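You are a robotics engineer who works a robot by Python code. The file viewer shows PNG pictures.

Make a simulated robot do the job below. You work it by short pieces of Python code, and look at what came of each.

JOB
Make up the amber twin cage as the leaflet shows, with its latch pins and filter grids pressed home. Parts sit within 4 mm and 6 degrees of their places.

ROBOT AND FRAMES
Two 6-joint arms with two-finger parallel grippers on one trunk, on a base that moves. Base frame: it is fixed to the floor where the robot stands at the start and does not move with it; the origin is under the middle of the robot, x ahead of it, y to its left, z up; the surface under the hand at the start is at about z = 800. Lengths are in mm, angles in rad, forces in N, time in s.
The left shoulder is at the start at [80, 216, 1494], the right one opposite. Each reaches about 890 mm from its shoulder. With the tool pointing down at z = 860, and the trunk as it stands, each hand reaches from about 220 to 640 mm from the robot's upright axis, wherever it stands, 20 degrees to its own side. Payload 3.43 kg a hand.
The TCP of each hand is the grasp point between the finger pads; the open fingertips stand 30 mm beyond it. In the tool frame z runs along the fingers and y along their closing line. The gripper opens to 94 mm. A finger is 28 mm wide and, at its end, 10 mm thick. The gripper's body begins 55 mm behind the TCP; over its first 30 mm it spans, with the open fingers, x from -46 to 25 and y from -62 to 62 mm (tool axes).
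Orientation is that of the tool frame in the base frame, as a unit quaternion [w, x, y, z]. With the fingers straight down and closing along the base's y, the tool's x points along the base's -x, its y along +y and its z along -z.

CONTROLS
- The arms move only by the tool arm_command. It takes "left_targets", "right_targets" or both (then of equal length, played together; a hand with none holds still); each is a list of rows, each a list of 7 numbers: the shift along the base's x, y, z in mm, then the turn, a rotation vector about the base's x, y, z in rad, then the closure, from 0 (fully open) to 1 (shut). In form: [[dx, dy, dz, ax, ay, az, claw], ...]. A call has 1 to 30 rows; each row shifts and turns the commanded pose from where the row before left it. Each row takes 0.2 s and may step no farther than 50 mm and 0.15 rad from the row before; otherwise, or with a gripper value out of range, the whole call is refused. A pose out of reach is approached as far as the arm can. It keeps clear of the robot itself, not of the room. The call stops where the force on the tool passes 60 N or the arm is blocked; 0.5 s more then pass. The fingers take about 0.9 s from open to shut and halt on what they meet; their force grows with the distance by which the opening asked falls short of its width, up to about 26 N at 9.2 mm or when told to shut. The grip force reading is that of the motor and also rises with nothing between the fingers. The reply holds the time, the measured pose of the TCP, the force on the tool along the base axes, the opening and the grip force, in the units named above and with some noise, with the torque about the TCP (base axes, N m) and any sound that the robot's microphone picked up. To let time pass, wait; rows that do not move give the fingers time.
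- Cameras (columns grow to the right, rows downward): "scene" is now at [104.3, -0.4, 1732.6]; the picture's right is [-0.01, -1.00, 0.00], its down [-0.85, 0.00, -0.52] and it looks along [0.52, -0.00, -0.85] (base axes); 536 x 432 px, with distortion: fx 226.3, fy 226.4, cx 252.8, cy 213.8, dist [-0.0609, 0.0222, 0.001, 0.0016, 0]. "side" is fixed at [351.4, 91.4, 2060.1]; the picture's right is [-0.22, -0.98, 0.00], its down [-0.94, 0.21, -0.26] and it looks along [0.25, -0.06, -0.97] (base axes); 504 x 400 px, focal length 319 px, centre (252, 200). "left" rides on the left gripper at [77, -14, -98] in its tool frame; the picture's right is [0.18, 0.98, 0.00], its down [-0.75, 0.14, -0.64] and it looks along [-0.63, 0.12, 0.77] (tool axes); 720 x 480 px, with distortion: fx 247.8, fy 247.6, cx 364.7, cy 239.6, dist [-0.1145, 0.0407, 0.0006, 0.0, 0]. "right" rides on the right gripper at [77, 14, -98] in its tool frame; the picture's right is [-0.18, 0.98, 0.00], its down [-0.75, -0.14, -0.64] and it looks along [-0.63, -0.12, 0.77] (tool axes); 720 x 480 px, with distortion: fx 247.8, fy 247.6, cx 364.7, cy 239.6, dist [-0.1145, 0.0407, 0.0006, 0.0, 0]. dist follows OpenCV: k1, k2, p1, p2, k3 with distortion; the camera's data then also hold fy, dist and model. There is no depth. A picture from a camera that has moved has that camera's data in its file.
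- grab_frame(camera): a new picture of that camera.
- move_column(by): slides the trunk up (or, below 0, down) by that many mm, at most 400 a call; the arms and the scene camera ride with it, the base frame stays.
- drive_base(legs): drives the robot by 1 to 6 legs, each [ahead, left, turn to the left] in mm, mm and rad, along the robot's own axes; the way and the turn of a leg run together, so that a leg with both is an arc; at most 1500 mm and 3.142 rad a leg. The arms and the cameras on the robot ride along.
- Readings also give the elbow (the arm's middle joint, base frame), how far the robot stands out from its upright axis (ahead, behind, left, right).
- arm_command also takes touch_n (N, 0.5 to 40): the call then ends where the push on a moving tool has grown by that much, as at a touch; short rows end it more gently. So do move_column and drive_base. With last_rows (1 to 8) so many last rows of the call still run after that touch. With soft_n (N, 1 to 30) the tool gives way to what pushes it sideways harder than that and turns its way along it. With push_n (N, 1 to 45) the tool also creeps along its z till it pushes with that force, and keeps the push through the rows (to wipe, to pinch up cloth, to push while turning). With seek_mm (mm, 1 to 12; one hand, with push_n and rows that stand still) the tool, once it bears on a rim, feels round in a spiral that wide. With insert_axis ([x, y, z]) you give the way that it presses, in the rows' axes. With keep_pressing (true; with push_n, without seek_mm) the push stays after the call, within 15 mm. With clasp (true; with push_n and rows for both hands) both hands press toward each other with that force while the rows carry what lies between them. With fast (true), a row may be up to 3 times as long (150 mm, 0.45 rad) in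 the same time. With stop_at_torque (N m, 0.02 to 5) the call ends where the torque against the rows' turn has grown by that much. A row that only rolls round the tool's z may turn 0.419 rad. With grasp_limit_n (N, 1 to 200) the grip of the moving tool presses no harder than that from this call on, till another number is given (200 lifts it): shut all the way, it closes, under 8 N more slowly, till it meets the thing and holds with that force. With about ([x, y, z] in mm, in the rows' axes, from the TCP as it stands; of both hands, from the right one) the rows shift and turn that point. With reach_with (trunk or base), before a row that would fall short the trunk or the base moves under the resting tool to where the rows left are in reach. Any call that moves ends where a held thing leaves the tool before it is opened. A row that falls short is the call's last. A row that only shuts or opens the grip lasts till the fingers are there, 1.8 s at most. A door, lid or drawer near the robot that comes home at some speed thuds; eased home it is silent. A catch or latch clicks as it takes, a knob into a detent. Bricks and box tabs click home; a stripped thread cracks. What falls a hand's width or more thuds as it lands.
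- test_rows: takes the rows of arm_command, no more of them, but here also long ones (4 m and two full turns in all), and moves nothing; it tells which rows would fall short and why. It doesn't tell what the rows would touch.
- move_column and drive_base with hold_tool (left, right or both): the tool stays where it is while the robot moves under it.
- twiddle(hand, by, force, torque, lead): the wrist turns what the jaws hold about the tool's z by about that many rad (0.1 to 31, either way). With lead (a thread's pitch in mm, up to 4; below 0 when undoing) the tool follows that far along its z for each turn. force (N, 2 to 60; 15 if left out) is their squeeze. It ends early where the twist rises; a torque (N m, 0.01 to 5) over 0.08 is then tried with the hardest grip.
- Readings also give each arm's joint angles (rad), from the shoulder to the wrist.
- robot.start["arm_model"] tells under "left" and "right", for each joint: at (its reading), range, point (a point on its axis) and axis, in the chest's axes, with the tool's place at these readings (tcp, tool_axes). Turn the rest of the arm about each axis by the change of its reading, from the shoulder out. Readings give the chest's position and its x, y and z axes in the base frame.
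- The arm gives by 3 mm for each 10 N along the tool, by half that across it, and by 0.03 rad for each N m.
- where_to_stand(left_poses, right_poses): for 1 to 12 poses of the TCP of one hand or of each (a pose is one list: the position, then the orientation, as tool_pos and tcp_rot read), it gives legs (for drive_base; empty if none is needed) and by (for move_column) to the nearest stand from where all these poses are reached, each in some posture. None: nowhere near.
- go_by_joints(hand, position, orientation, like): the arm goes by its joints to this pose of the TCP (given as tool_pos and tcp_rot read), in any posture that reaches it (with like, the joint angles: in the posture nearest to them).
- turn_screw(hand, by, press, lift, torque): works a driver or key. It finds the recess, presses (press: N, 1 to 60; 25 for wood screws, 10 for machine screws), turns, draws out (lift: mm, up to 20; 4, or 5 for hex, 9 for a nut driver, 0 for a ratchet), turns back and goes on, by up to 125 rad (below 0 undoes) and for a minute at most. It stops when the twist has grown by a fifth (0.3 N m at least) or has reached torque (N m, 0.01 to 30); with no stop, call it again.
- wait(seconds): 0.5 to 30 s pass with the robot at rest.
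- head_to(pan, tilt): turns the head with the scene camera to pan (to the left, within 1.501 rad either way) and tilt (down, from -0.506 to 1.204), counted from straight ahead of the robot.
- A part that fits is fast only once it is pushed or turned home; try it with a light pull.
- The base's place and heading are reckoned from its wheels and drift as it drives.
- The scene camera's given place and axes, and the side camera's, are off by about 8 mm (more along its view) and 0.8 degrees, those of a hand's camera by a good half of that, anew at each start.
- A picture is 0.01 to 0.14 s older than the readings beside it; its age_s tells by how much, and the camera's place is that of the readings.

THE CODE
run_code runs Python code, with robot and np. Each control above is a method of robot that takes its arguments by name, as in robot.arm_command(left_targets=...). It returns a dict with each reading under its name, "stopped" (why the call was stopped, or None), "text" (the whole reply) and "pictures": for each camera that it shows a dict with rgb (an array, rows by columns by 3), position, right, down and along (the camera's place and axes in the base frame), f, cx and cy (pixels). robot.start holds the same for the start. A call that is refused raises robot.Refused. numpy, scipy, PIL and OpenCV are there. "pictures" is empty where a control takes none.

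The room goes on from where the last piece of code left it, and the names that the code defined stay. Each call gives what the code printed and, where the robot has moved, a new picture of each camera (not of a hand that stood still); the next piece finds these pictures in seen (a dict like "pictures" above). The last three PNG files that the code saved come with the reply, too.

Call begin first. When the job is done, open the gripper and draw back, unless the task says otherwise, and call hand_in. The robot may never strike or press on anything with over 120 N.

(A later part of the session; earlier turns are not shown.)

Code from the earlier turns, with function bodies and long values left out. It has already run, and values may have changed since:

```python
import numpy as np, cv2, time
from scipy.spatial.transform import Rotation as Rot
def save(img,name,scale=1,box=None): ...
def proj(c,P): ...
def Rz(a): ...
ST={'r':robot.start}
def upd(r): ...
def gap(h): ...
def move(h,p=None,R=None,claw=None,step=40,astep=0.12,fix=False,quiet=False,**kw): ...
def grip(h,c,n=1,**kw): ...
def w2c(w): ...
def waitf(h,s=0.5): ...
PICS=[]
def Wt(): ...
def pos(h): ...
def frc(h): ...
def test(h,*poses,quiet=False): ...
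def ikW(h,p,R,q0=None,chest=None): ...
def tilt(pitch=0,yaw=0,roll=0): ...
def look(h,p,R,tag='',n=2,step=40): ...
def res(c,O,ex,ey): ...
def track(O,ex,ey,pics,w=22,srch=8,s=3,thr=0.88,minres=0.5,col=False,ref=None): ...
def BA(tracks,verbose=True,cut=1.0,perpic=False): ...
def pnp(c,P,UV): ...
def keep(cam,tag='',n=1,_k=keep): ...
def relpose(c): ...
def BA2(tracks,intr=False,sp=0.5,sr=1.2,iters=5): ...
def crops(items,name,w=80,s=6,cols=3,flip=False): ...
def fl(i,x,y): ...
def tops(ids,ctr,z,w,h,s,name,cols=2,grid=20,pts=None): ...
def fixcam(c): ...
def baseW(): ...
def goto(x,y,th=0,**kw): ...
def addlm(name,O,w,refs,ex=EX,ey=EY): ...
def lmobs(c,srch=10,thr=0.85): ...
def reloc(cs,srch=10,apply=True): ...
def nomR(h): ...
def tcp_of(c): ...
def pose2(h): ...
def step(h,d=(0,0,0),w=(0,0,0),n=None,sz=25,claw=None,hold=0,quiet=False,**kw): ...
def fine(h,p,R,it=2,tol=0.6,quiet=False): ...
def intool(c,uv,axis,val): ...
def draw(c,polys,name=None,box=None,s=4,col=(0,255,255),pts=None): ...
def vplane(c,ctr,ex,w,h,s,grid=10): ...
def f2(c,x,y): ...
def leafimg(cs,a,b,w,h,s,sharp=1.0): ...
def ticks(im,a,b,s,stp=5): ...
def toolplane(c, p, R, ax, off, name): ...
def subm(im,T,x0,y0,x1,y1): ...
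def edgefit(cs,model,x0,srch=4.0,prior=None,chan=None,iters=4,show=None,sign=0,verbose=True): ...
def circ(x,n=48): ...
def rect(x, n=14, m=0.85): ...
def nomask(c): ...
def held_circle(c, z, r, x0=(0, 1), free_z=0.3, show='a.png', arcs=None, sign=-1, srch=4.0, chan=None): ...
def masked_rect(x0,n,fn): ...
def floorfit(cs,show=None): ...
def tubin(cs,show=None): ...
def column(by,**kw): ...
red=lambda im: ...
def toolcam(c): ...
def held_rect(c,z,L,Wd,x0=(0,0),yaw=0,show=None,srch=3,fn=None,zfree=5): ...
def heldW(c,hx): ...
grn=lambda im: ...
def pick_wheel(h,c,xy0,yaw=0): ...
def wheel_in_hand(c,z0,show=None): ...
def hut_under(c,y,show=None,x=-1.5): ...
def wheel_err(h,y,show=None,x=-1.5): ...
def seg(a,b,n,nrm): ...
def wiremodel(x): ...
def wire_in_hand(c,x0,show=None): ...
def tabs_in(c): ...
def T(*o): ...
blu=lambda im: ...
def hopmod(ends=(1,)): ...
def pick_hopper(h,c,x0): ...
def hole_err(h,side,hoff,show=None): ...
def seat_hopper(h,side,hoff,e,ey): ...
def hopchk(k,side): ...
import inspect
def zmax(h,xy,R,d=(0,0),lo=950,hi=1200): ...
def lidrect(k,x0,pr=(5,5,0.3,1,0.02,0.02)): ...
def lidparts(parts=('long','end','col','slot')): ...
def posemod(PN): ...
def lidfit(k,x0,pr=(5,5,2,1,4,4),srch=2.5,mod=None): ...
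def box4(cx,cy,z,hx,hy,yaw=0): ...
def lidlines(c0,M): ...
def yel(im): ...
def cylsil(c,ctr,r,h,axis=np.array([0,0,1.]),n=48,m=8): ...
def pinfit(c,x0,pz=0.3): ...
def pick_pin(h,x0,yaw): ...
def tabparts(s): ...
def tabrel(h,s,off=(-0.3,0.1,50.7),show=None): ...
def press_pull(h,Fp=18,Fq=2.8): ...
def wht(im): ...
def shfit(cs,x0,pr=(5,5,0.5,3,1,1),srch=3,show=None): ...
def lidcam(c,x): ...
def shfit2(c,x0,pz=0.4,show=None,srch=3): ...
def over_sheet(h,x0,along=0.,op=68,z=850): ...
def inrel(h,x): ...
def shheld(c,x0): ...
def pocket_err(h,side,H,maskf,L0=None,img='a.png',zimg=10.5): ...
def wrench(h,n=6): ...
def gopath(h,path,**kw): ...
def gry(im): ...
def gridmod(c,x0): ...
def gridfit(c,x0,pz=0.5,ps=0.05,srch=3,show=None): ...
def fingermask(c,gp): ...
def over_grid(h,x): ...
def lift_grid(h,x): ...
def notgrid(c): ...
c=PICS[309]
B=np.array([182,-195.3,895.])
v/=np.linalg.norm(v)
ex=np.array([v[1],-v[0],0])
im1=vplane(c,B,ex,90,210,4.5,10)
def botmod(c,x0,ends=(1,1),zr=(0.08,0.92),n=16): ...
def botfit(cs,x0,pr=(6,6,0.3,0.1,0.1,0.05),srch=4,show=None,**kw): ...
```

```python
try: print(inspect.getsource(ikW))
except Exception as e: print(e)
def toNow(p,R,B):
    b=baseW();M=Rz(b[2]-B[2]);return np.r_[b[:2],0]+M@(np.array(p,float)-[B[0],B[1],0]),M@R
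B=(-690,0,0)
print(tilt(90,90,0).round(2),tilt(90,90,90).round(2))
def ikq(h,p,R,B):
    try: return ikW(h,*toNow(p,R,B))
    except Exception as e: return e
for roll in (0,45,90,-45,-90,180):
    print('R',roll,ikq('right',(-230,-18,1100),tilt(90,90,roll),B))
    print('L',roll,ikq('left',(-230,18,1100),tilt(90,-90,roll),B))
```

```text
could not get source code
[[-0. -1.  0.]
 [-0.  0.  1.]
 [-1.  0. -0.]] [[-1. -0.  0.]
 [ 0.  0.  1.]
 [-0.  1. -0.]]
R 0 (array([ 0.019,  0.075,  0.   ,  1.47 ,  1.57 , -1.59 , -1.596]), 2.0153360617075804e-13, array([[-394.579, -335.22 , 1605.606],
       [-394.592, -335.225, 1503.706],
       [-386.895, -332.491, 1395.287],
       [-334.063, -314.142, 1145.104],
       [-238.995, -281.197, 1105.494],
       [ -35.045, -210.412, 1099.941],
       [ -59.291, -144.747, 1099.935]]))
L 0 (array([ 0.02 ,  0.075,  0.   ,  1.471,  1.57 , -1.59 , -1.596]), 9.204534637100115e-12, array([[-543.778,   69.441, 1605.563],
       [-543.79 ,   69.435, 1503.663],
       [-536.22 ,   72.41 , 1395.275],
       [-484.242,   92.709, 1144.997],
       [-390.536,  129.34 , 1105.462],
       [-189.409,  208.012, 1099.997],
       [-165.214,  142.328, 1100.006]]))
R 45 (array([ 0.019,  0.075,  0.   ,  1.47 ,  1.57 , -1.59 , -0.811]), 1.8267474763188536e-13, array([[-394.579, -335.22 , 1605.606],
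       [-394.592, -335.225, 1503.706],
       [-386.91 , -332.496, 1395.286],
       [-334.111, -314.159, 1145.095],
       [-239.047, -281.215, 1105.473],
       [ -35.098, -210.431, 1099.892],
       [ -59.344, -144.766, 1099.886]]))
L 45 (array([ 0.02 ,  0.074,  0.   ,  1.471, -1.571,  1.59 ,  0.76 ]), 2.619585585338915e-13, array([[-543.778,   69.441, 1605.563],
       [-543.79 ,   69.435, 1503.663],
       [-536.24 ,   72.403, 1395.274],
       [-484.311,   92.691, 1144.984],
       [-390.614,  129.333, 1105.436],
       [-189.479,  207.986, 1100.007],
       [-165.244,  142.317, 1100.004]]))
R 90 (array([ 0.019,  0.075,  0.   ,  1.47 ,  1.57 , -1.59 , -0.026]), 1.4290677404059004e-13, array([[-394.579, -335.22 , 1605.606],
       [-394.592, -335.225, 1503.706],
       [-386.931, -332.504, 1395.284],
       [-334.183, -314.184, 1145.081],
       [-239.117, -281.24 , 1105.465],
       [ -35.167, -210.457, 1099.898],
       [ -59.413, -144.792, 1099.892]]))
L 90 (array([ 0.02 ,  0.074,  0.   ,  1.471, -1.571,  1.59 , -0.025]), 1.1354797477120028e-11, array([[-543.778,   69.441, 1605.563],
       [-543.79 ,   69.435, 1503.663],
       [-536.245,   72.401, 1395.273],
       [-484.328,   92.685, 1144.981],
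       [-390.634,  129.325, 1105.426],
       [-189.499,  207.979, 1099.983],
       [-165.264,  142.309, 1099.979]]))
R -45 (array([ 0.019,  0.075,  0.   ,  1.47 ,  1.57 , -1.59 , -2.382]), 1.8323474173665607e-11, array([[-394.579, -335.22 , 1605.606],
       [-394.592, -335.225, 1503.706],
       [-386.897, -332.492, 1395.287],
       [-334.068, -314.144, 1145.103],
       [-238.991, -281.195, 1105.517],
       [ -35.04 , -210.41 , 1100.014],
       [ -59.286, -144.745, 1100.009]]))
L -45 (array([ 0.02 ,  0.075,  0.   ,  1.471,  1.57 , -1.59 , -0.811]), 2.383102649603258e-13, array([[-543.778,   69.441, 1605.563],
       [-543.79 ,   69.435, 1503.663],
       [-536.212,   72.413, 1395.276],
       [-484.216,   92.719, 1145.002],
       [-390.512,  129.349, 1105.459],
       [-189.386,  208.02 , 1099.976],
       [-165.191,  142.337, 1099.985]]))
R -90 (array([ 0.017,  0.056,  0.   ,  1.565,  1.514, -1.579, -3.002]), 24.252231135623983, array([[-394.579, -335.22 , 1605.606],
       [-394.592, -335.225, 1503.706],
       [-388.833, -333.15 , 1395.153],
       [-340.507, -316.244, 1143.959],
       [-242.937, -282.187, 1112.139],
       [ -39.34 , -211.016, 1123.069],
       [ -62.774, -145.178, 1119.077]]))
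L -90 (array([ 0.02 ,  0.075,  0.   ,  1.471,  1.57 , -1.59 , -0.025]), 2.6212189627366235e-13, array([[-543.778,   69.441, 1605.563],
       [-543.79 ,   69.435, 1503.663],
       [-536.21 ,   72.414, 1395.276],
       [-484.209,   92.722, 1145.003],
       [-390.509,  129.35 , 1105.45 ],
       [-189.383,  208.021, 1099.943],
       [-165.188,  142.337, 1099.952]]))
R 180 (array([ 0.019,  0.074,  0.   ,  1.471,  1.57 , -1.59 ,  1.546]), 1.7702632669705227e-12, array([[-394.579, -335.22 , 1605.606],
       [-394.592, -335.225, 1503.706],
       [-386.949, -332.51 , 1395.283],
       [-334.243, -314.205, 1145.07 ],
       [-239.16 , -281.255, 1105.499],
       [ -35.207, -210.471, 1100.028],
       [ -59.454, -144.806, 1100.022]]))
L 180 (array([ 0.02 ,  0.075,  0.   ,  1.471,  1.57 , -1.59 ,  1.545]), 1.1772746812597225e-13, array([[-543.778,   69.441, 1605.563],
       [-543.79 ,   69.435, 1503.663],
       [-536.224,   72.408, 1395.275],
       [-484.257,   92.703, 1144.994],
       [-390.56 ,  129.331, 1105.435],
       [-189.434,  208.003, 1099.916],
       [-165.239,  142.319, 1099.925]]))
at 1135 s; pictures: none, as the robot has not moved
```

```python
ok=gopath('left',[((-150,330,1080),tilt(42,30)),((-230,300,1160),tilt(45,15))])
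ok2=gopath('right',[((90,-360,1050),tilt(55,60))])
if ok and ok2:
    column(-110)
    RG=tilt(55,70);PG=np.array([182,-195.3,880.])
    print(test('right',(PG-95*RG[:,2],RG),(PG,RG),(PG+[0,0,40],RG)))
```

```text
left 2 rows: every row is in reach
 left pos [-230.1  299.5 1162.2] yaw 15.1 z [ 0.68   0.184 -0.71 ] F [-0.7 -0.9 -0.3] M [ 0.03 -0.01  0.02] gap 93.5 grip 0.0 stop: None t 1137.4
right 2 rows: every row is in reach
 right pos [  90.6 -361.8 1049.7] yaw 59.7 z [ 0.414  0.706 -0.575] F [ 0.5 -0.7 -0.6] M [-0.01  0.02 -0.02] gap 93.8 grip 0.0 stop: None t 1138.8
column -110 None chest z 1392.4 L [-230.  301. 1054.] R [  90. -361.  938.]
right 3 rows: every row is in reach
True
at 1141 s; pictures: scene, right, left, side
```

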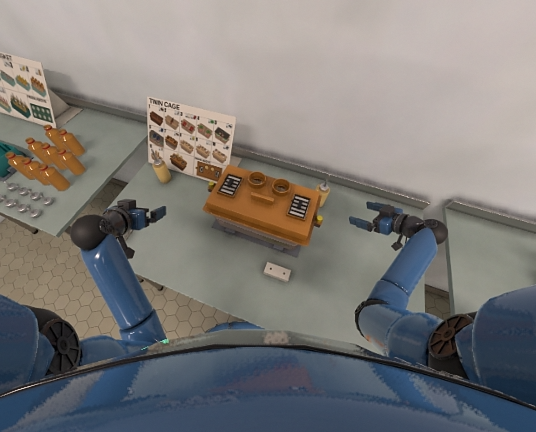

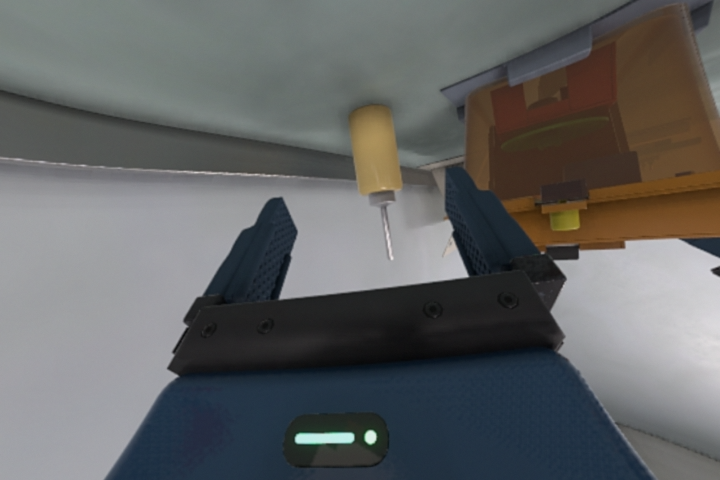

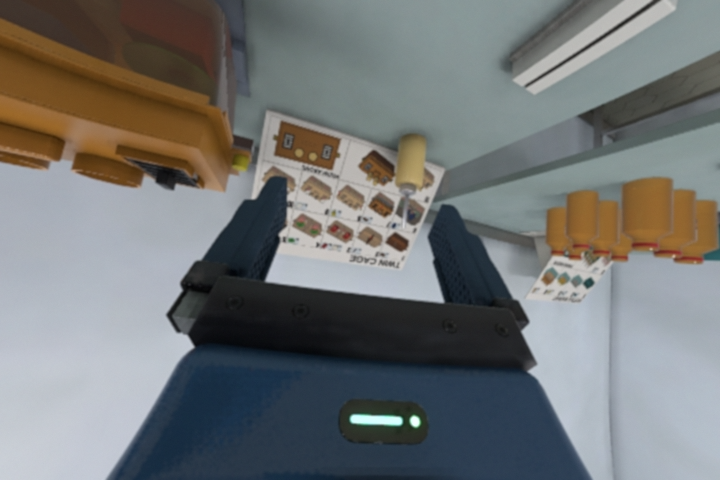

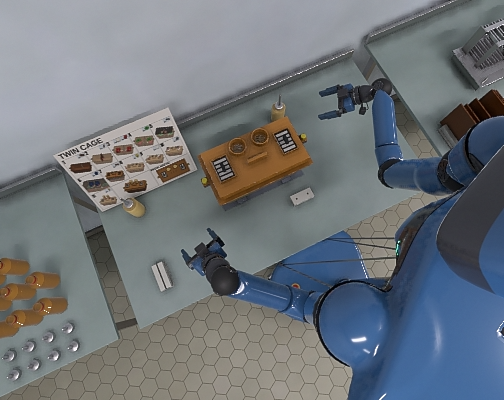

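```python
def bot_grasp(h,xb,RG,zb=80,backs=(95,40,0),op=80):
    x=np.array([xb[0],xb[1],800,0,0,27.4]);move(h,np.array([x[0],x[1],800+zb])-backs[0]*RG[:,2],RG,claw=w2c(op),step=25,touch_n=8)
    for b in list(backs[1:])+[None]:
        upd(robot.wait(seconds=0.5));c=keep(h,'bot',3);m=fingermask(c,gap(h))
        x=edgefit([m],botmod(c,x),list(x),prior=[6,6,0.5,2,2,0.03],srch=4,chan=yel,sign=-1);p,Rc=tcp_of(c)
        g=x[:3]+[0,0,zb];print(' grasp point in tool',(Rc.T@(g-p)).round(2))
        if b is None: break
        off=Rc@np.array([0,-0.9 if h=='left' else 0.1,0])
        r=step(h,g+off-b*RG[:,2]-p,w=Rot.from_matrix(RG@Rc.T).as_rotvec(),sz=8,touch_n=3,hold=2)
        if r['stopped']: break
    return c,x
c,x=bot_grasp('right',[182,-195.3],RG)
```

```text
right pos [ 155.9 -267.7  935.5] yaw 70.3 z [ 0.274  0.771 -0.576] F [0.4 0.5 0. ] M [-0.05 -0.01  0.06] gap 79.6 grip 0.2 stop: None t 1145.8
fit [ 179.68 -196.33  800.32    0.13    0.2    27.4 ] n 46 med 0.06 inl 1.0
 grasp point in tool [ 1.48  0.49 93.52]
 right pos [ 169.1 -226.6  901.6] yaw 69.8 z [ 0.284  0.771 -0.57 ] F [0.2 0.6 0. ] M [-0.02  0.   -0.01] gap 79.6 grip 0.1 stop: None t 1149.0
fit [ 180.74 -195.86  800.45   -0.68   -1.23   27.4 ] n 46 med 0.08 inl 0.98
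 grasp point in tool [-1.33 -0.   38.62]
 right pos [ 181.8 -197.1  880.2] yaw 70.4 z [ 0.276  0.773 -0.571] F [ 1.   0.2 -0.1] M [ 0.02 -0.01  0.03] gap 79.6 grip 0.1 stop: None t 1151.7
fit [ 179.41 -196.57  800.43   -1.17   -1.87   27.4 ] n 41 med 0.07 inl 0.98
 grasp point in tool [ 0.07  0.67 -0.13]
at 1152 s; pictures: scene, right, side
```

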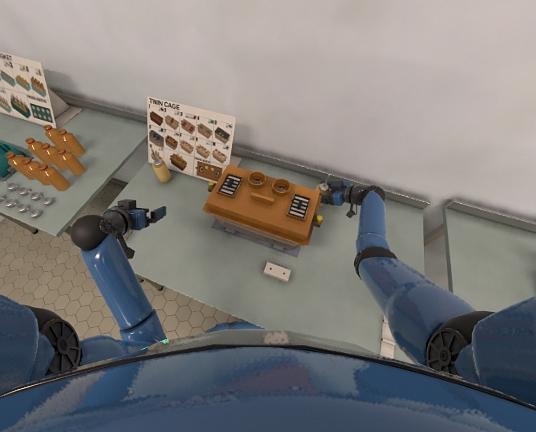

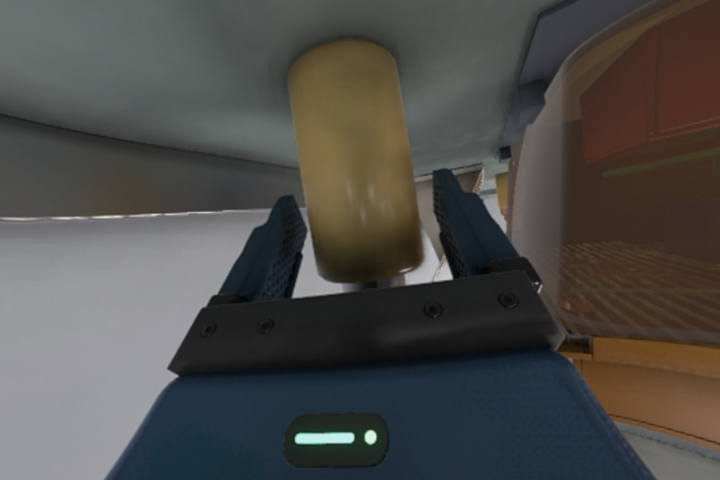

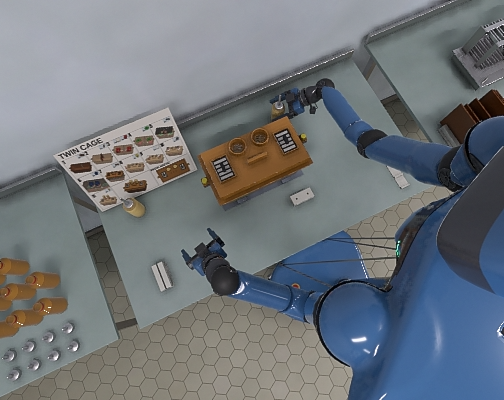

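```python
def framecam(c,p,R):
    """camera copy in the frame (p,R)"""
    d=dict(c);d.update(position=R.T@(c['position']-p),right=R.T@c['right'],down=R.T@c['down'],along=R.T@c['along']);return d
def held_upright(h,c,Rn,x0,show=None):
    """bottle pose in a frame at the TCP in which the tool has the nominal orientation Rn"""
    p,R=tcp_of(c);d=framecam(fingermask(c,gap(h)),p,R@Rn.T)
    return edgefit([d],botmod(d,x0),list(x0),prior=[3,3,3,30,30,0.02],srch=3,chan=yel,sign=-1,show=show)
grip('right',1.0,grasp_limit_n=200);waitf('right')
RN=tilt(55,0)
c=keep('right','botheld',3);BH=held_upright('right',c,RN,[0,0,-80,0,0,27.4])
step('right',[3,-3,25],sz=4);waitf('right',1.0)
c=keep('right','botheld',3);BH=held_upright('right',c,RN,BH,show='a.png')
```

```text
grip right pos [ 181.8 -197.   879.7] yaw 70.5 z [ 0.273  0.772 -0.574] F [-1.6 -0.   0.3] M [-0.03  0.01 -0.01] gap 58.3 grip 25.9 stop: None t 1153.4
wait right pos [ 181.7 -197.   879.7] yaw 70.5 z [ 0.273  0.772 -0.574] F [-0.3  0.8  2. ] M [-0.03 -0.02  0.01] gap 58.3 grip 25.4 stop: None t 1153.9
fit [ -0.34   0.23 -79.38   4.02  -4.41  27.4 ] n 31 med 0.04 inl 1.0
 right pos [ 184.  -198.7  903.2] yaw 70.5 z [ 0.273  0.772 -0.574] F [-0.5  0.3 -1.9] M [-0.01  0.    0.01] gap 58.3 grip 26.2 stop: None t 1155.6
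wait right pos [ 184.2 -198.7  903. ] yaw 70.5 z [ 0.273  0.772 -0.574] F [ 0.2  0.1 -1.8] M [ 0.   -0.03 -0.01] gap 58.3 grip 26.1 stop: None t 1156.6
fit [ -0.59   0.21 -79.26   3.5   -3.64  27.4 ] n 30 med 0.04 inl 1.0
at 1157 s; pictures: scene, right, side, a.png
```

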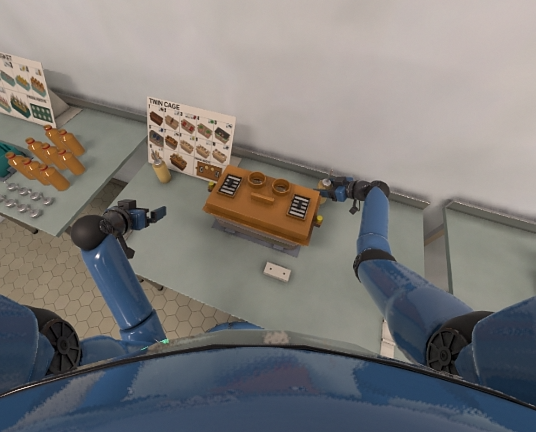

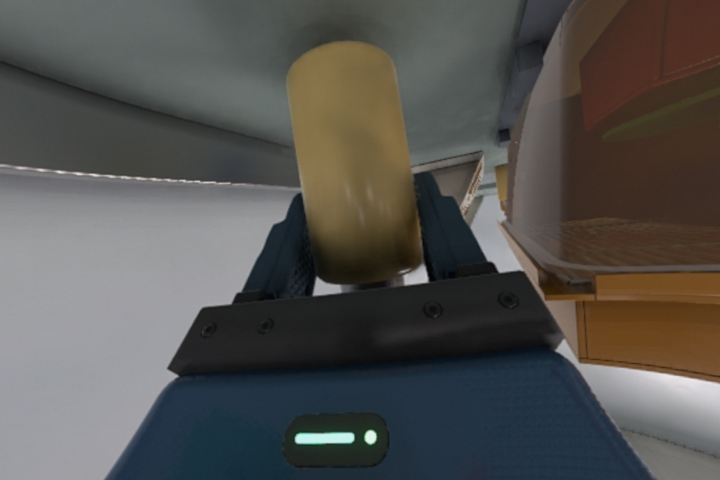

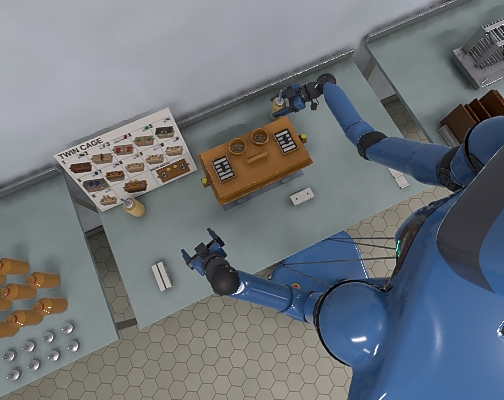

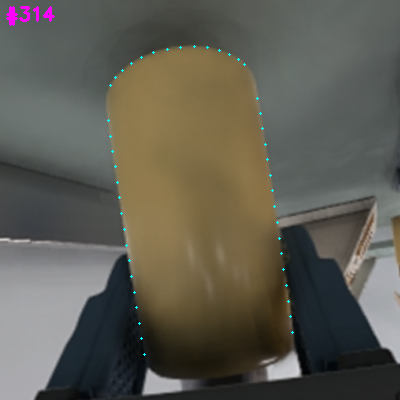

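```python
crops([(c,(310,235)),(c,(425,220))],'a.png',w=130,s=6,cols=2)
k=PICS[312];crops([(k,(295,245)),(k,(450,225))],'b.png',w=130,s=6,cols=2)
```

```text
at 1157 s; pictures: a.png, b.png
```

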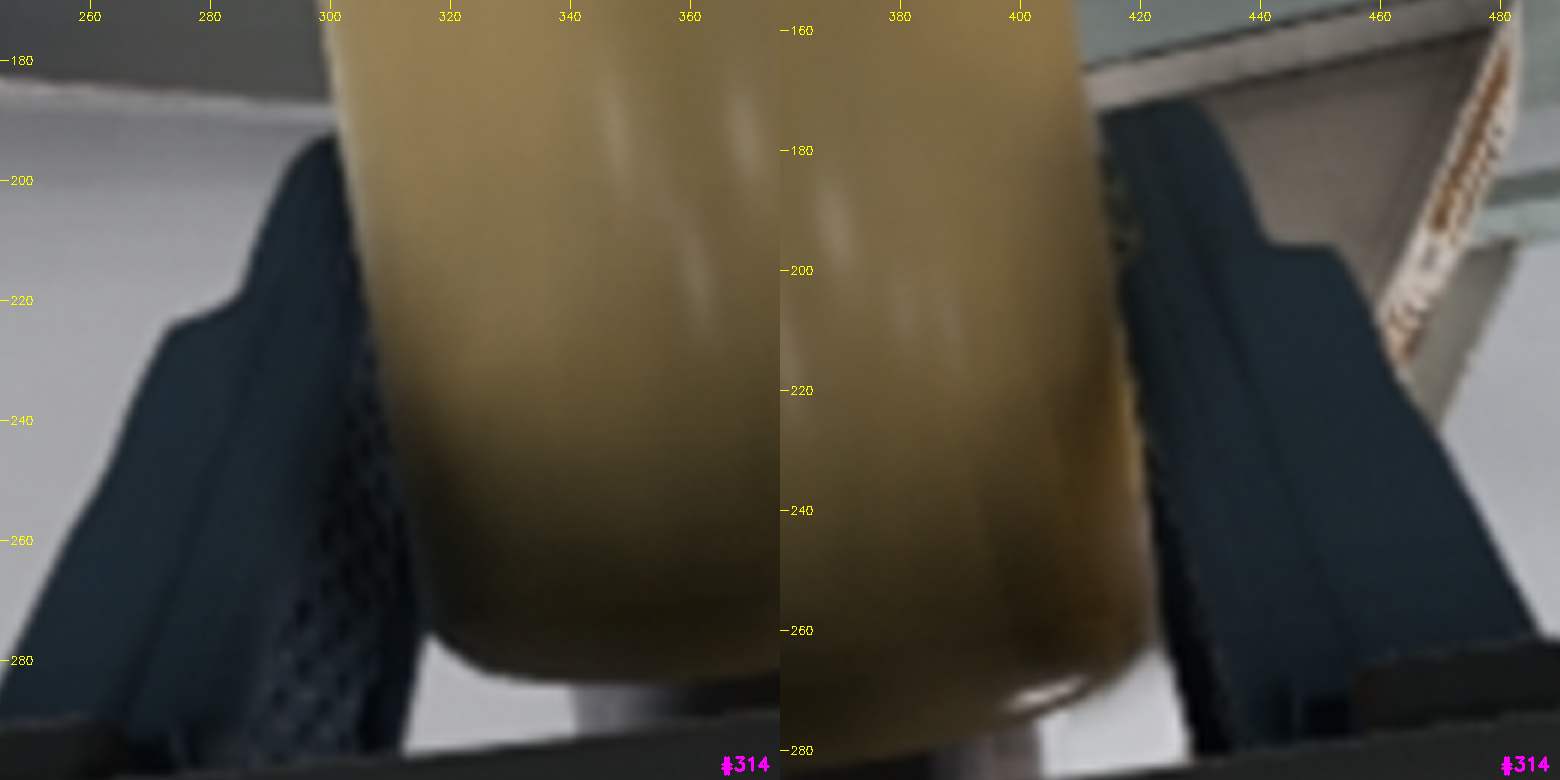

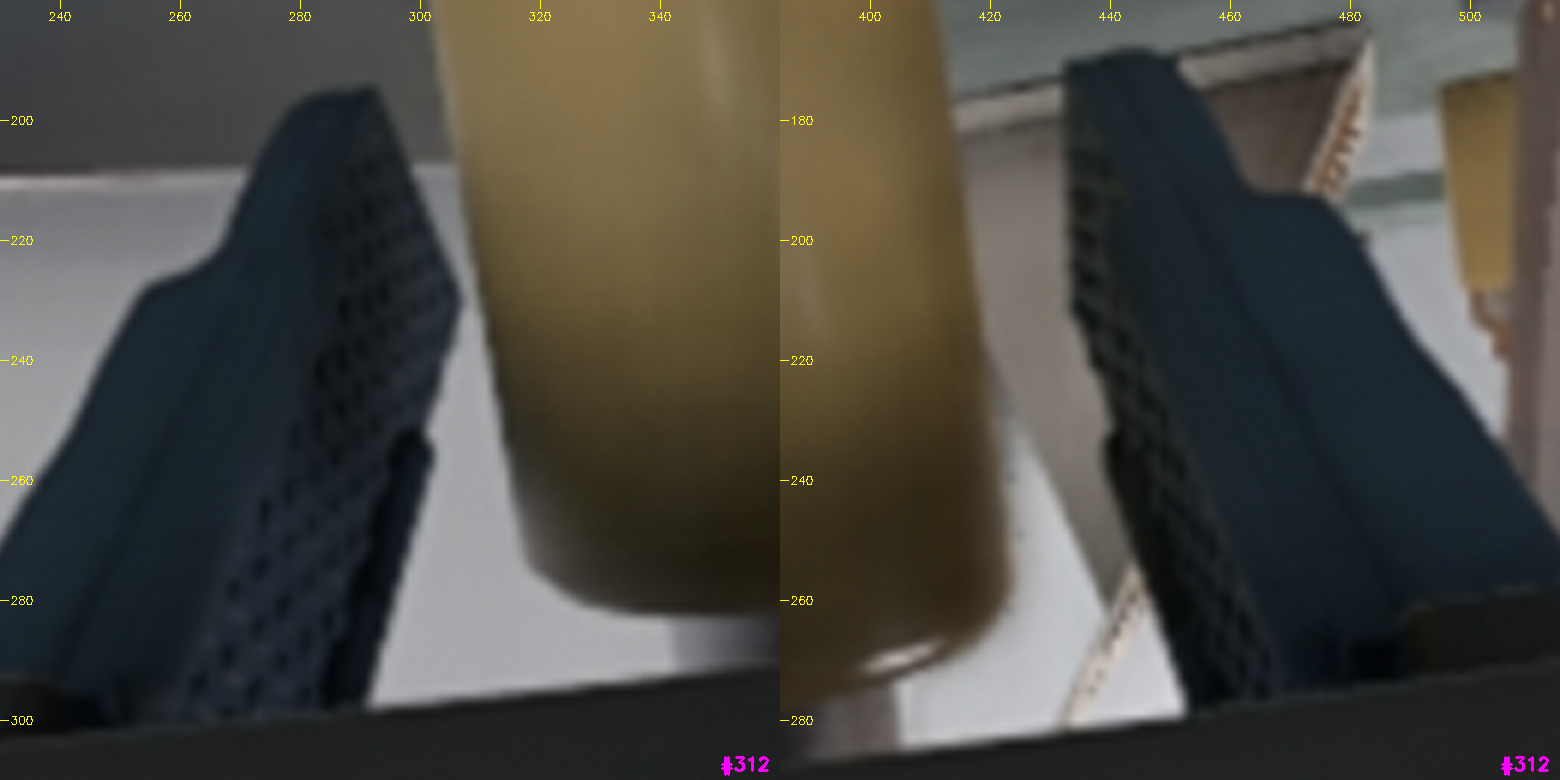

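```python
if gopath('right',[((160,-310,925),tilt(55,65)),((60,-390,950),tilt(55,45))],step=18,astep=0.08):
    column(110,touch_n=20)
    gopath('right',[((-80,-380,1110),tilt(55,35))],step=20,astep=0.08)
    c=keep('right','botheld',3);BH=held_upright('right',c,RN,BH)
print(pos('left'),pos('right'))
```

```text
right 2 rows: every row is in reach
 right pos [  60.  -390.3  950.7] yaw 45.1 z [ 0.574  0.582 -0.577] F [ 0.1 -0.8 -2.3] M [-0.   -0.02  0.02] gap 58.3 grip 25.9 stop: None t 1160.5
column 110 None chest z 1501.4 L [-229.  301. 1162.] R [  61. -389. 1061.]
right 1 rows: right hand would fall short: row 1 (row 1: the arm would meet the robot's body; short by 44.0 mm and 0.052 rad; the last pose is in reach with the trunk moved by -100.0 mm; with reach_with the robot looks for a place from which the rows are in reach)
fit [ -0.7    0.18 -79.5    1.45   9.12  27.4 ] n 30 med 0.03 inl 1.0
[-228.814  300.961 1162.   ] [  61.15  -389.362 1061.   ]
at 1168 s; pictures: scene, right, left, side
```

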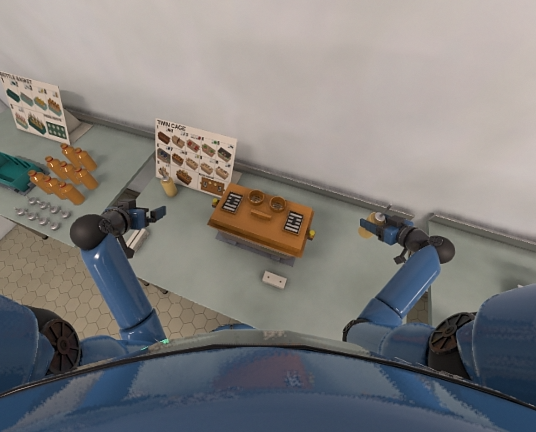

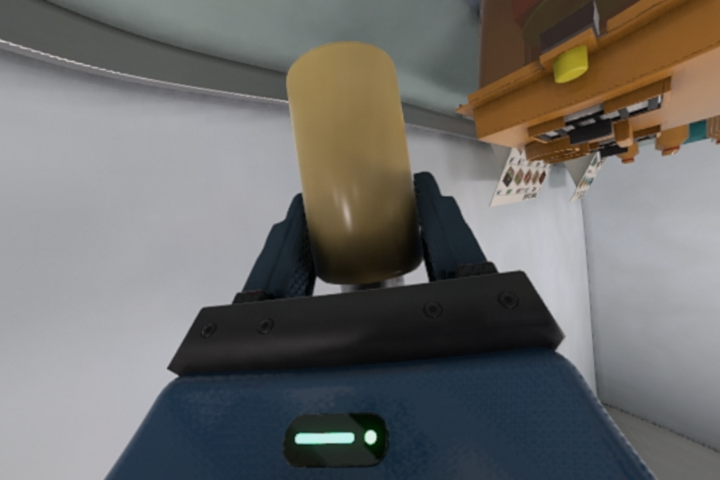

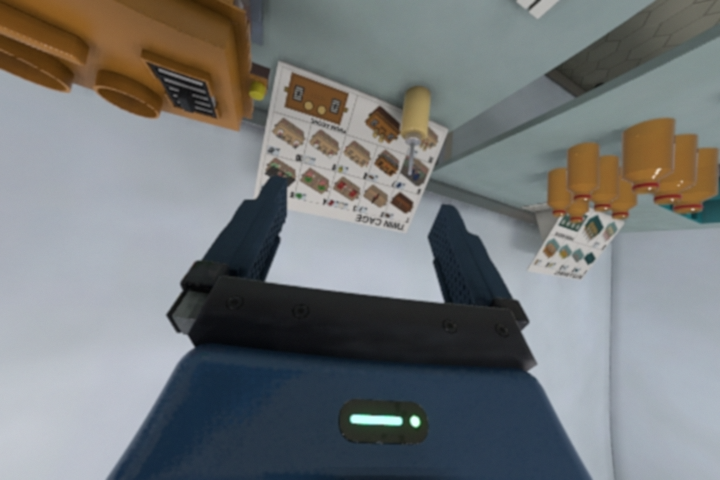

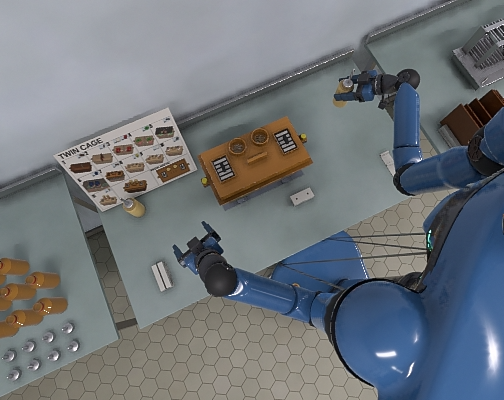

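```python
if gopath('right',[((60,-390,1140),tilt(55,40))],step=20,astep=0.08):
    goto(-690,0,0)
    print(pos('left'),pos('right'))
    c=keep('right','botheld',3);BH=held_upright('right',c,RN,BH)
    ks=[look('left',(-130,300,1070),tilt(30,0),'reloc'),look('left',(-190,120,1060),tilt(15,-15),'reloc'),look('left',(-30,60,1075),tilt(10,0),'reloc')]
    reloc(ks)
    for k in ks:
        if k is not None: lidfit(k,[-1.2,-0.3,980.6,-90,0,0],pr=(5,5,2,1,4,4),srch=4,mod=posemod(lidparts(('long','end','col'))))
```

```text
right 1 rows: every row is in reach
 right pos [  58.7 -389.8 1138.3] yaw 39.8 z [ 0.634  0.522 -0.57 ] F [ 0.3  0.1 -3.5] M [-0.01 -0.02 -0.01] gap 58.3 grip 25.8 stop: None t 1169.1
drive stop: None [-688.745   -2.257    0.007]
[-237.428  325.835 1162.4  ] [-199.301 -421.754 1138.3  ]
fit [ -0.7    0.16 -79.47   1.55  10.17  27.4 ] n 30 med 0.04 inl 1.0
reloc dx,dy,dth(mrad) [-0.07  2.39 -2.24] shift at tub [-0.07  0.85  0.  ]
 pic 317 13 med 0.09 [ 0.1 -0.8  0.2  0.3  0.1  0.4] {}
 pic 318 13 med 0.16 [ 0.1  0.8  0.1 -0.7 -0.3 -0.2] {'pinblock0': 0.4, 'pinblock1': 0.1, 'pinblock2': 0.0, 'pinblock3': 0.1, 'jigFL': 0.7}
 pic 319 4 med 0.14 [ 0.3 -0.3 -0.5  0.4  0.2  0.1] {'jigFL': 2.8}
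fit [  1.38  -0.18 979.15 -90.52   3.35   0.78] n 123 med 0.28 inl 0.83
fit [ -3.59   1.25 981.37 -90.88   0.52   0.23] n 35 med 0.35 inl 0.77
fit [  1.4    0.17 980.06 -90.32  -7.48  -0.52] n 123 med 0.2 inl 0.84
at 1179 s; pictures: scene, right, left, side
```

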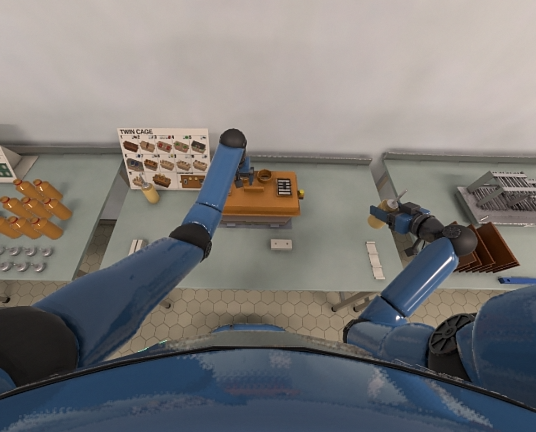

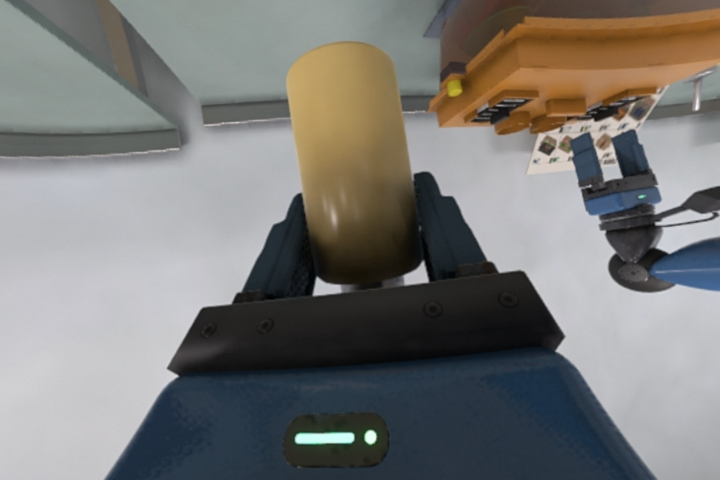

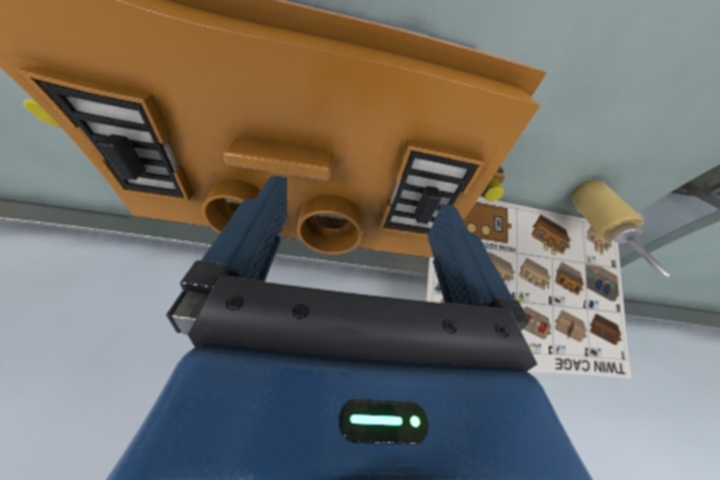

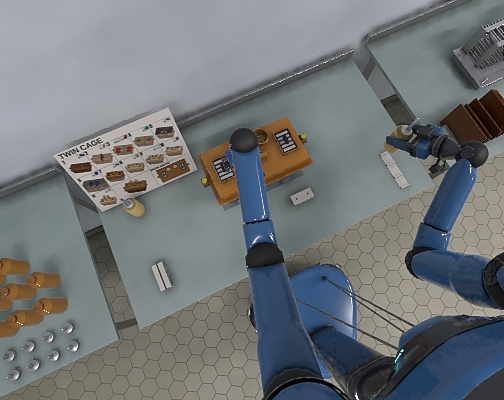

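```python
R1=tilt(75,90,0);R2=R1@np.diag([-1.,1,-1]);P1=np.array([-235,-20,1130.])
print((R2-tilt(105,-90,-180)).round(3).max())
pL=[((-200,200,1120),tilt(45,-40)),((-235,170,1100),tilt(90,-90,0)),((-235,170,1090),tilt(95,-90,-60)),((-235,170,1070),tilt(100,-90,-120)),((-235,150,1060),R2)]
pR=[((-230,-250,1140),tilt(60,65)),((-235,-120,1135),tilt(70,90)),(P1,R1)]
print(test('left',*pL),test('right',*pR))
```

```text
-0.0
left 15 rows: every row is in reach
right 5 rows: every row is in reach
True True
at 1179 s; pictures: scene, side
```

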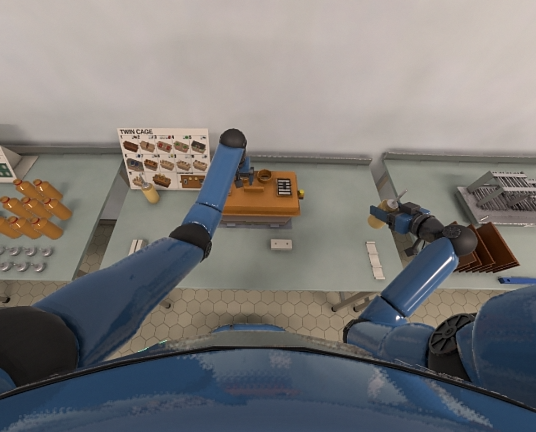

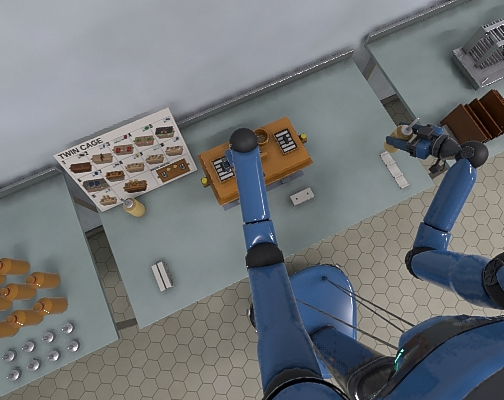

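```python
if gopath('left',pL,claw=0,step=35,astep=0.14) and gopath('right',pR,step=22,astep=0.08):
    upd(robot.wait(seconds=0.5))
    c=keep('right','botheld',3);BH=held_upright('right',c,RN,BH)
    kl=keep('left','handover',3)
    print(ST['r']['left_joint angles'],ST['r']['right_joint angles'])
    draw(kl,[],'a.png',box=(240,100,500,320),s=5)
```

```text
left 15 rows: every row is in reach
 left pos [-236.1  150.7 1062.8] yaw 90.0 z [ 0.001 -0.967  0.254] F [-0.9 -0.7  0. ] M [-0.   -0.01  0.01] gap 93.5 grip 0.1 stop: None t 1190.5
right 5 rows: every row is in reach
 right pos [-235.8  -20.  1129.1] yaw 90.2 z [-0.004  0.965 -0.263] F [-0.2  0.8 -3.5] M [-0.01  0.   -0.01] gap 58.3 grip 26.2 stop: None t 1196.4
fit [ -0.76   0.24 -79.62   4.89  17.52  27.4 ] n 30 med 0.06 inl 1.0
[0.328, 0.209, 0.0, 1.009, 1.71, -1.965, 1.293] [0.016, 0.052, 0.0, 1.768, 1.316, -1.649, -1.328]
at 1197 s; pictures: scene, right, left, side, a.png
```

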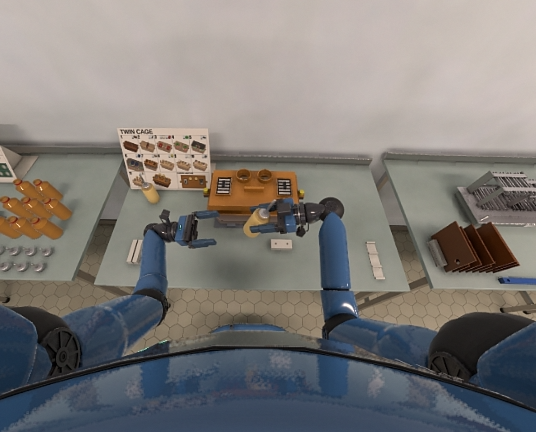

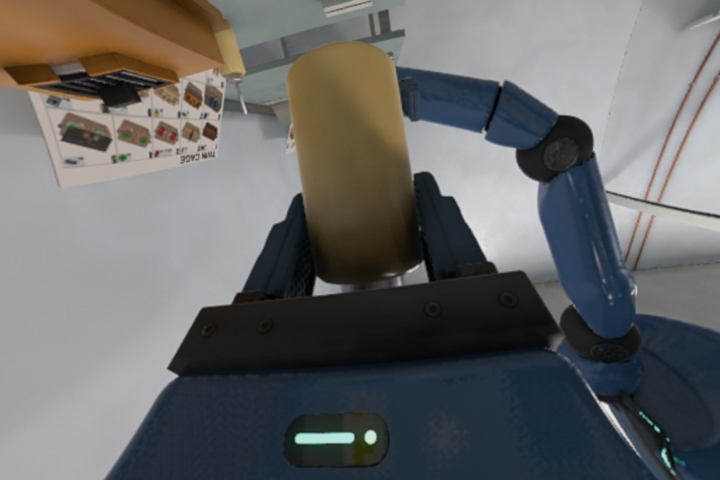

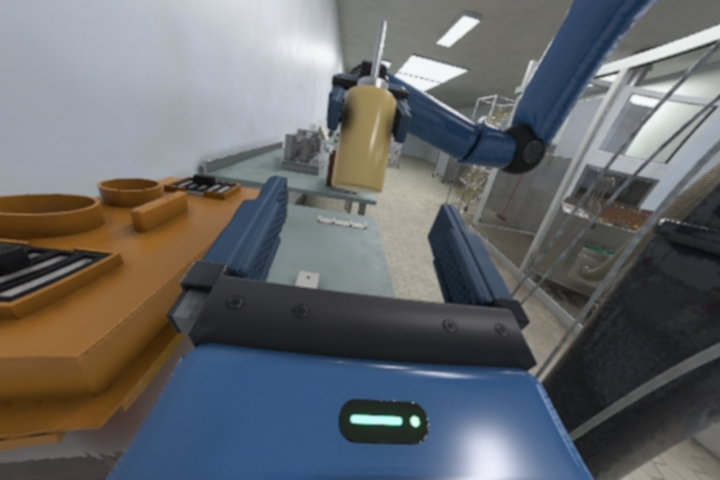

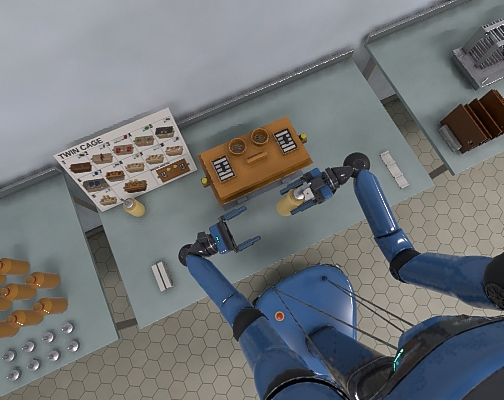

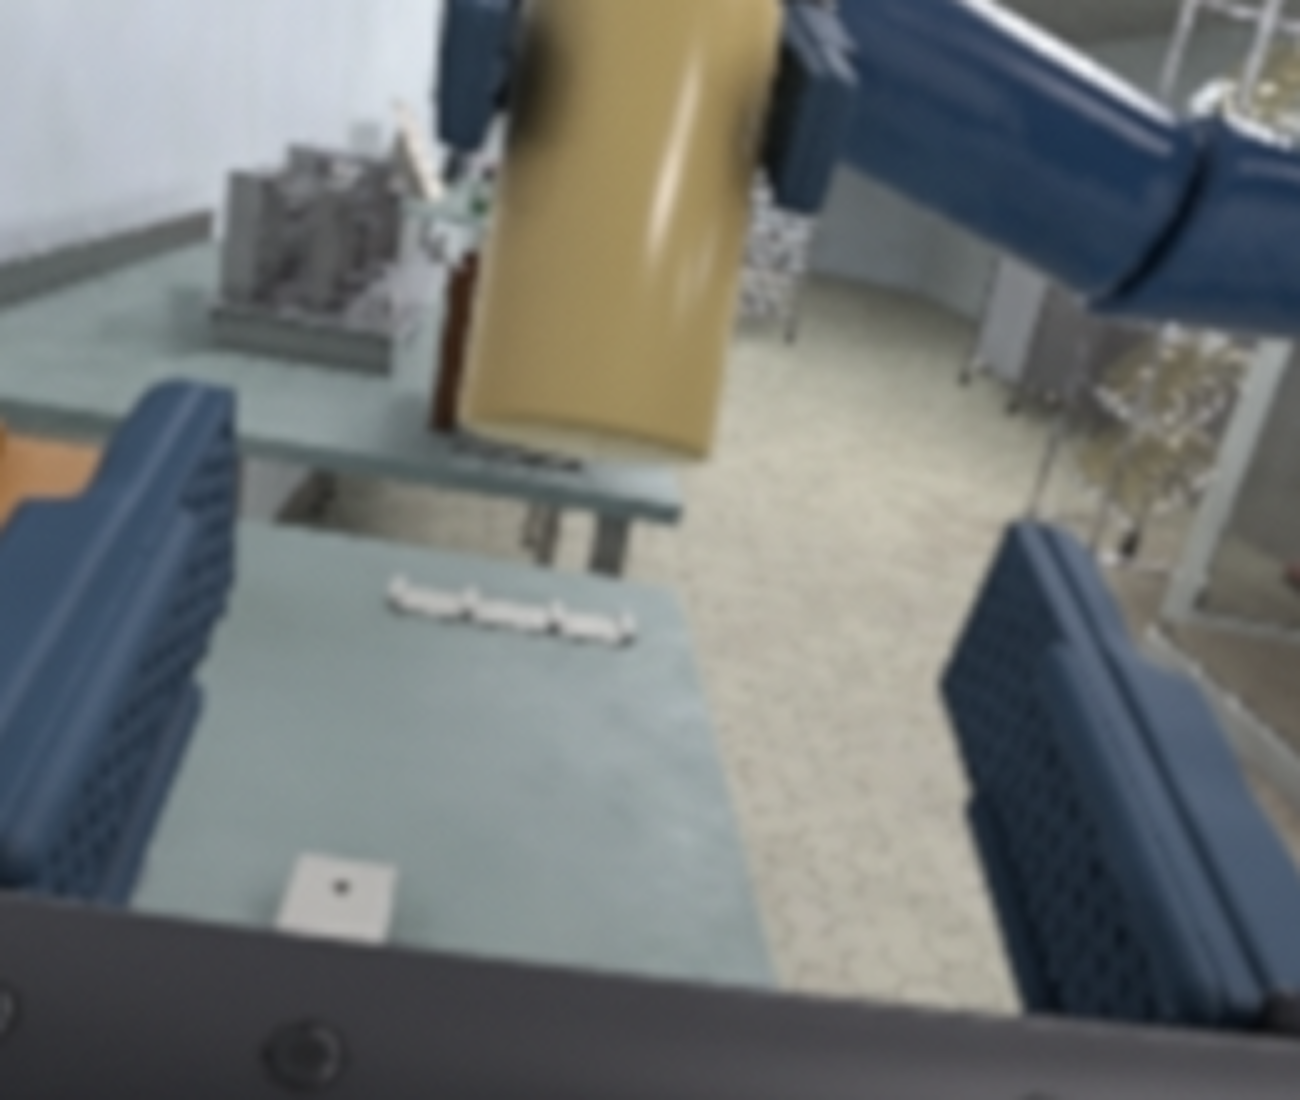

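```python
for nm,uv,y in [('near rib start',(452,229.5),45.7),('far rib start',(433.6,259.5),45.7),('tip near',(444,204.5),47.7),('tip far',(428,237),47.7),('L near rib',(277.5,201.5),-43.8),('L far rib',(280,237),-43.8),('L tip near',(287,178),-45.8)]:
    print(nm,intool(kl,uv,1,y).round(1))
def held_axis(c,BH,Rn):
    p,R=tcp_of(c);M=R@Rn.T;a=M@Rot.from_rotvec([BH[3]/1000,BH[4]/1000,0]).apply([0,0,1.]);return p+M@BH[:3],a
def botmod2(c,b0,a0,ends=True,zr=(0.06,0.6),n=16):
    """bottle with base centre x[:3], axis a0 leaned by x[3], x[4] (mrad) about two cross axes"""
    u=np.cross(a0,[1.,0.2,0.1]);u/=np.linalg.norm(u);w=np.cross(a0,u)
    def ax(x): return Rot.from_rotvec((x[3]*u+x[4]*w)/1000).apply(a0)
    def mod(x):
        a=ax(x);b=np.array(x[:3]);r=27.4
        v=c['position']-b;h=v@a;v=v-a*h;d=np.linalg.norm(v);v/=d;t=np.cross(a,v);ca=r/d;sa=np.sqrt(1-ca*ca)
        zs=np.linspace(*zr,n)[:,None]*100*a;P=[];N=[]
        for s in(1,-1):
            nn=ca*v+s*sa*t;P.append(b+r*nn+zs);N.append(np.tile(nn,(n,1)))
        ang=np.linspace(-1.0,1.0,14);D=np.cos(ang)[:,None]*v+np.sin(ang)[:,None]*t
        if ends:
            D=D*(1 if h>0 else -1);P.append(b+(r-0.8)*D+0.6*a);N.append(D*0.3-a)
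        return np.vstack(P),np.vstack(N)
    return mod,ax
b0,a0=held_axis(c,BH,RN);print(b0,a0)
def see_bottle(h,b0,a0,show=None,pr=(4,4,4,6,6),**kw):
    k=keep(h,'handover',3);m=fingermask(k,gap(h));mod,ax=botmod2(k,b0,a0,**kw)
    x=edgefit([m],mod,[*b0,0,0],prior=list(pr),srch=4,chan=yel,sign=-1,show=show);return x[:3],ax(x),k
b,a,k=see_bottle('left',b0,a0,show='a.png');print(b-b0,a)
```

```text
near rib start [15.8 45.7 -1.6]
far rib start [-9.5 45.7  1.4]
tip near [16.2 47.7 23.1]
tip far [-11.1  47.7  25. ]
L near rib [ 16.1 -43.8  -1.5]
L far rib [ -8.3 -43.8   0.9]
L tip near [ 15.  -45.8  25.5]
[-236.961    6.823 1054.104] [ 0.01  -0.322  0.947]
fit [-238.07    2.92 1054.23   -1.26   -0.78] n 45 med 0.22 inl 0.87
[-1.112 -3.903  0.128] [ 0.009 -0.323  0.946]
at 1197 s; pictures: a.png
```

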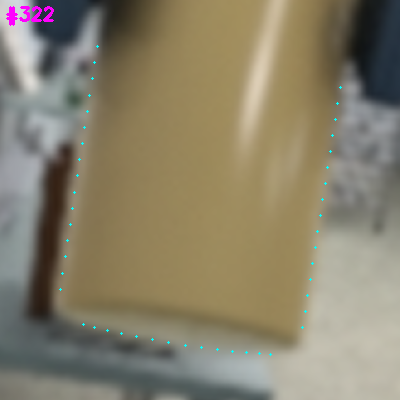

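```python
def take_over(h2,h1,b,a,R2,backs=(70,30,0),zb=24,z0=-8):
    for bk in backs:
        p,Rc=pose2(h2) if bk==backs[0] else tcp_of(k)
        # orientation: closing line square to the bottle's axis, 55 degrees between tool and axis
        y=R2[:,1]-a*(R2[:,1]@a);y/=np.linalg.norm(y);n=np.cross(y,a);n*=np.sign(n@R2[:,2])
        z=np.cos(np.radians(55))*a+np.sin(np.radians(55))*n;Rt=np.c_[np.cross(y,z),y,z]
        g=b+zb*a+Rt@np.array([0,-0.9 if h2=='left' else 0.1,-z0-bk])
        r=step(h2,g-p,w=Rot.from_matrix(Rt@Rc.T).as_rotvec(),sz=8,touch_n=3,hold=2)
        b,a,k=see_bottle(h2,b,a,zr=(0.3,0.6) if bk==0 else (0.06,0.6),ends=bk>0,pr=(4,4,4,6,6) if bk>0 else (1,1,1,6,6));p,Rc=tcp_of(k)
        print(' grasp point in tool',(Rc.T@(b+zb*a-p)).round(2),'axis in tool',(Rc.T@a).round(3),'other hand F',frc(h1).round(1))
        if r['stopped']: break
    return b,a,k
b,a,k=take_over('left','right',b,a,R2,backs=(70,30))
```

```text
left pos [-238.2   56.7 1057.9] yaw 89.8 z [-0.001 -0.962  0.275] F [-0.1  0.  -0.7] M [-0.03  0.01  0.04] gap 93.5 grip 0.1 stop: None t 1201.3
fit [-236.58    4.27 1056.82   -9.12    2.29] n 43 med 0.14 inl 0.93
 grasp point in tool [ 2.02 -1.47 61.76] axis in tool [0.82  0.006 0.572] other hand F [-0.4  0.2 -2.6]
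 left pos [-236.3   17.1 1071.4] yaw 90.3 z [ 0.005 -0.96   0.278] F [-0.8 -0.5  0. ] M [-0.    0.04 -0.01] gap 93.5 grip 0.0 stop: None t 1203.5
fit [-237.2     4.66 1054.16    4.14   -4.91] n 38 med 0.12 inl 0.95
 grasp point in tool [-0.73  0.81 19.58] axis in tool [ 0.817 -0.002  0.576] other hand F [-0.2  1.1 -2.6]
at 1204 s; pictures: scene, left, side
```

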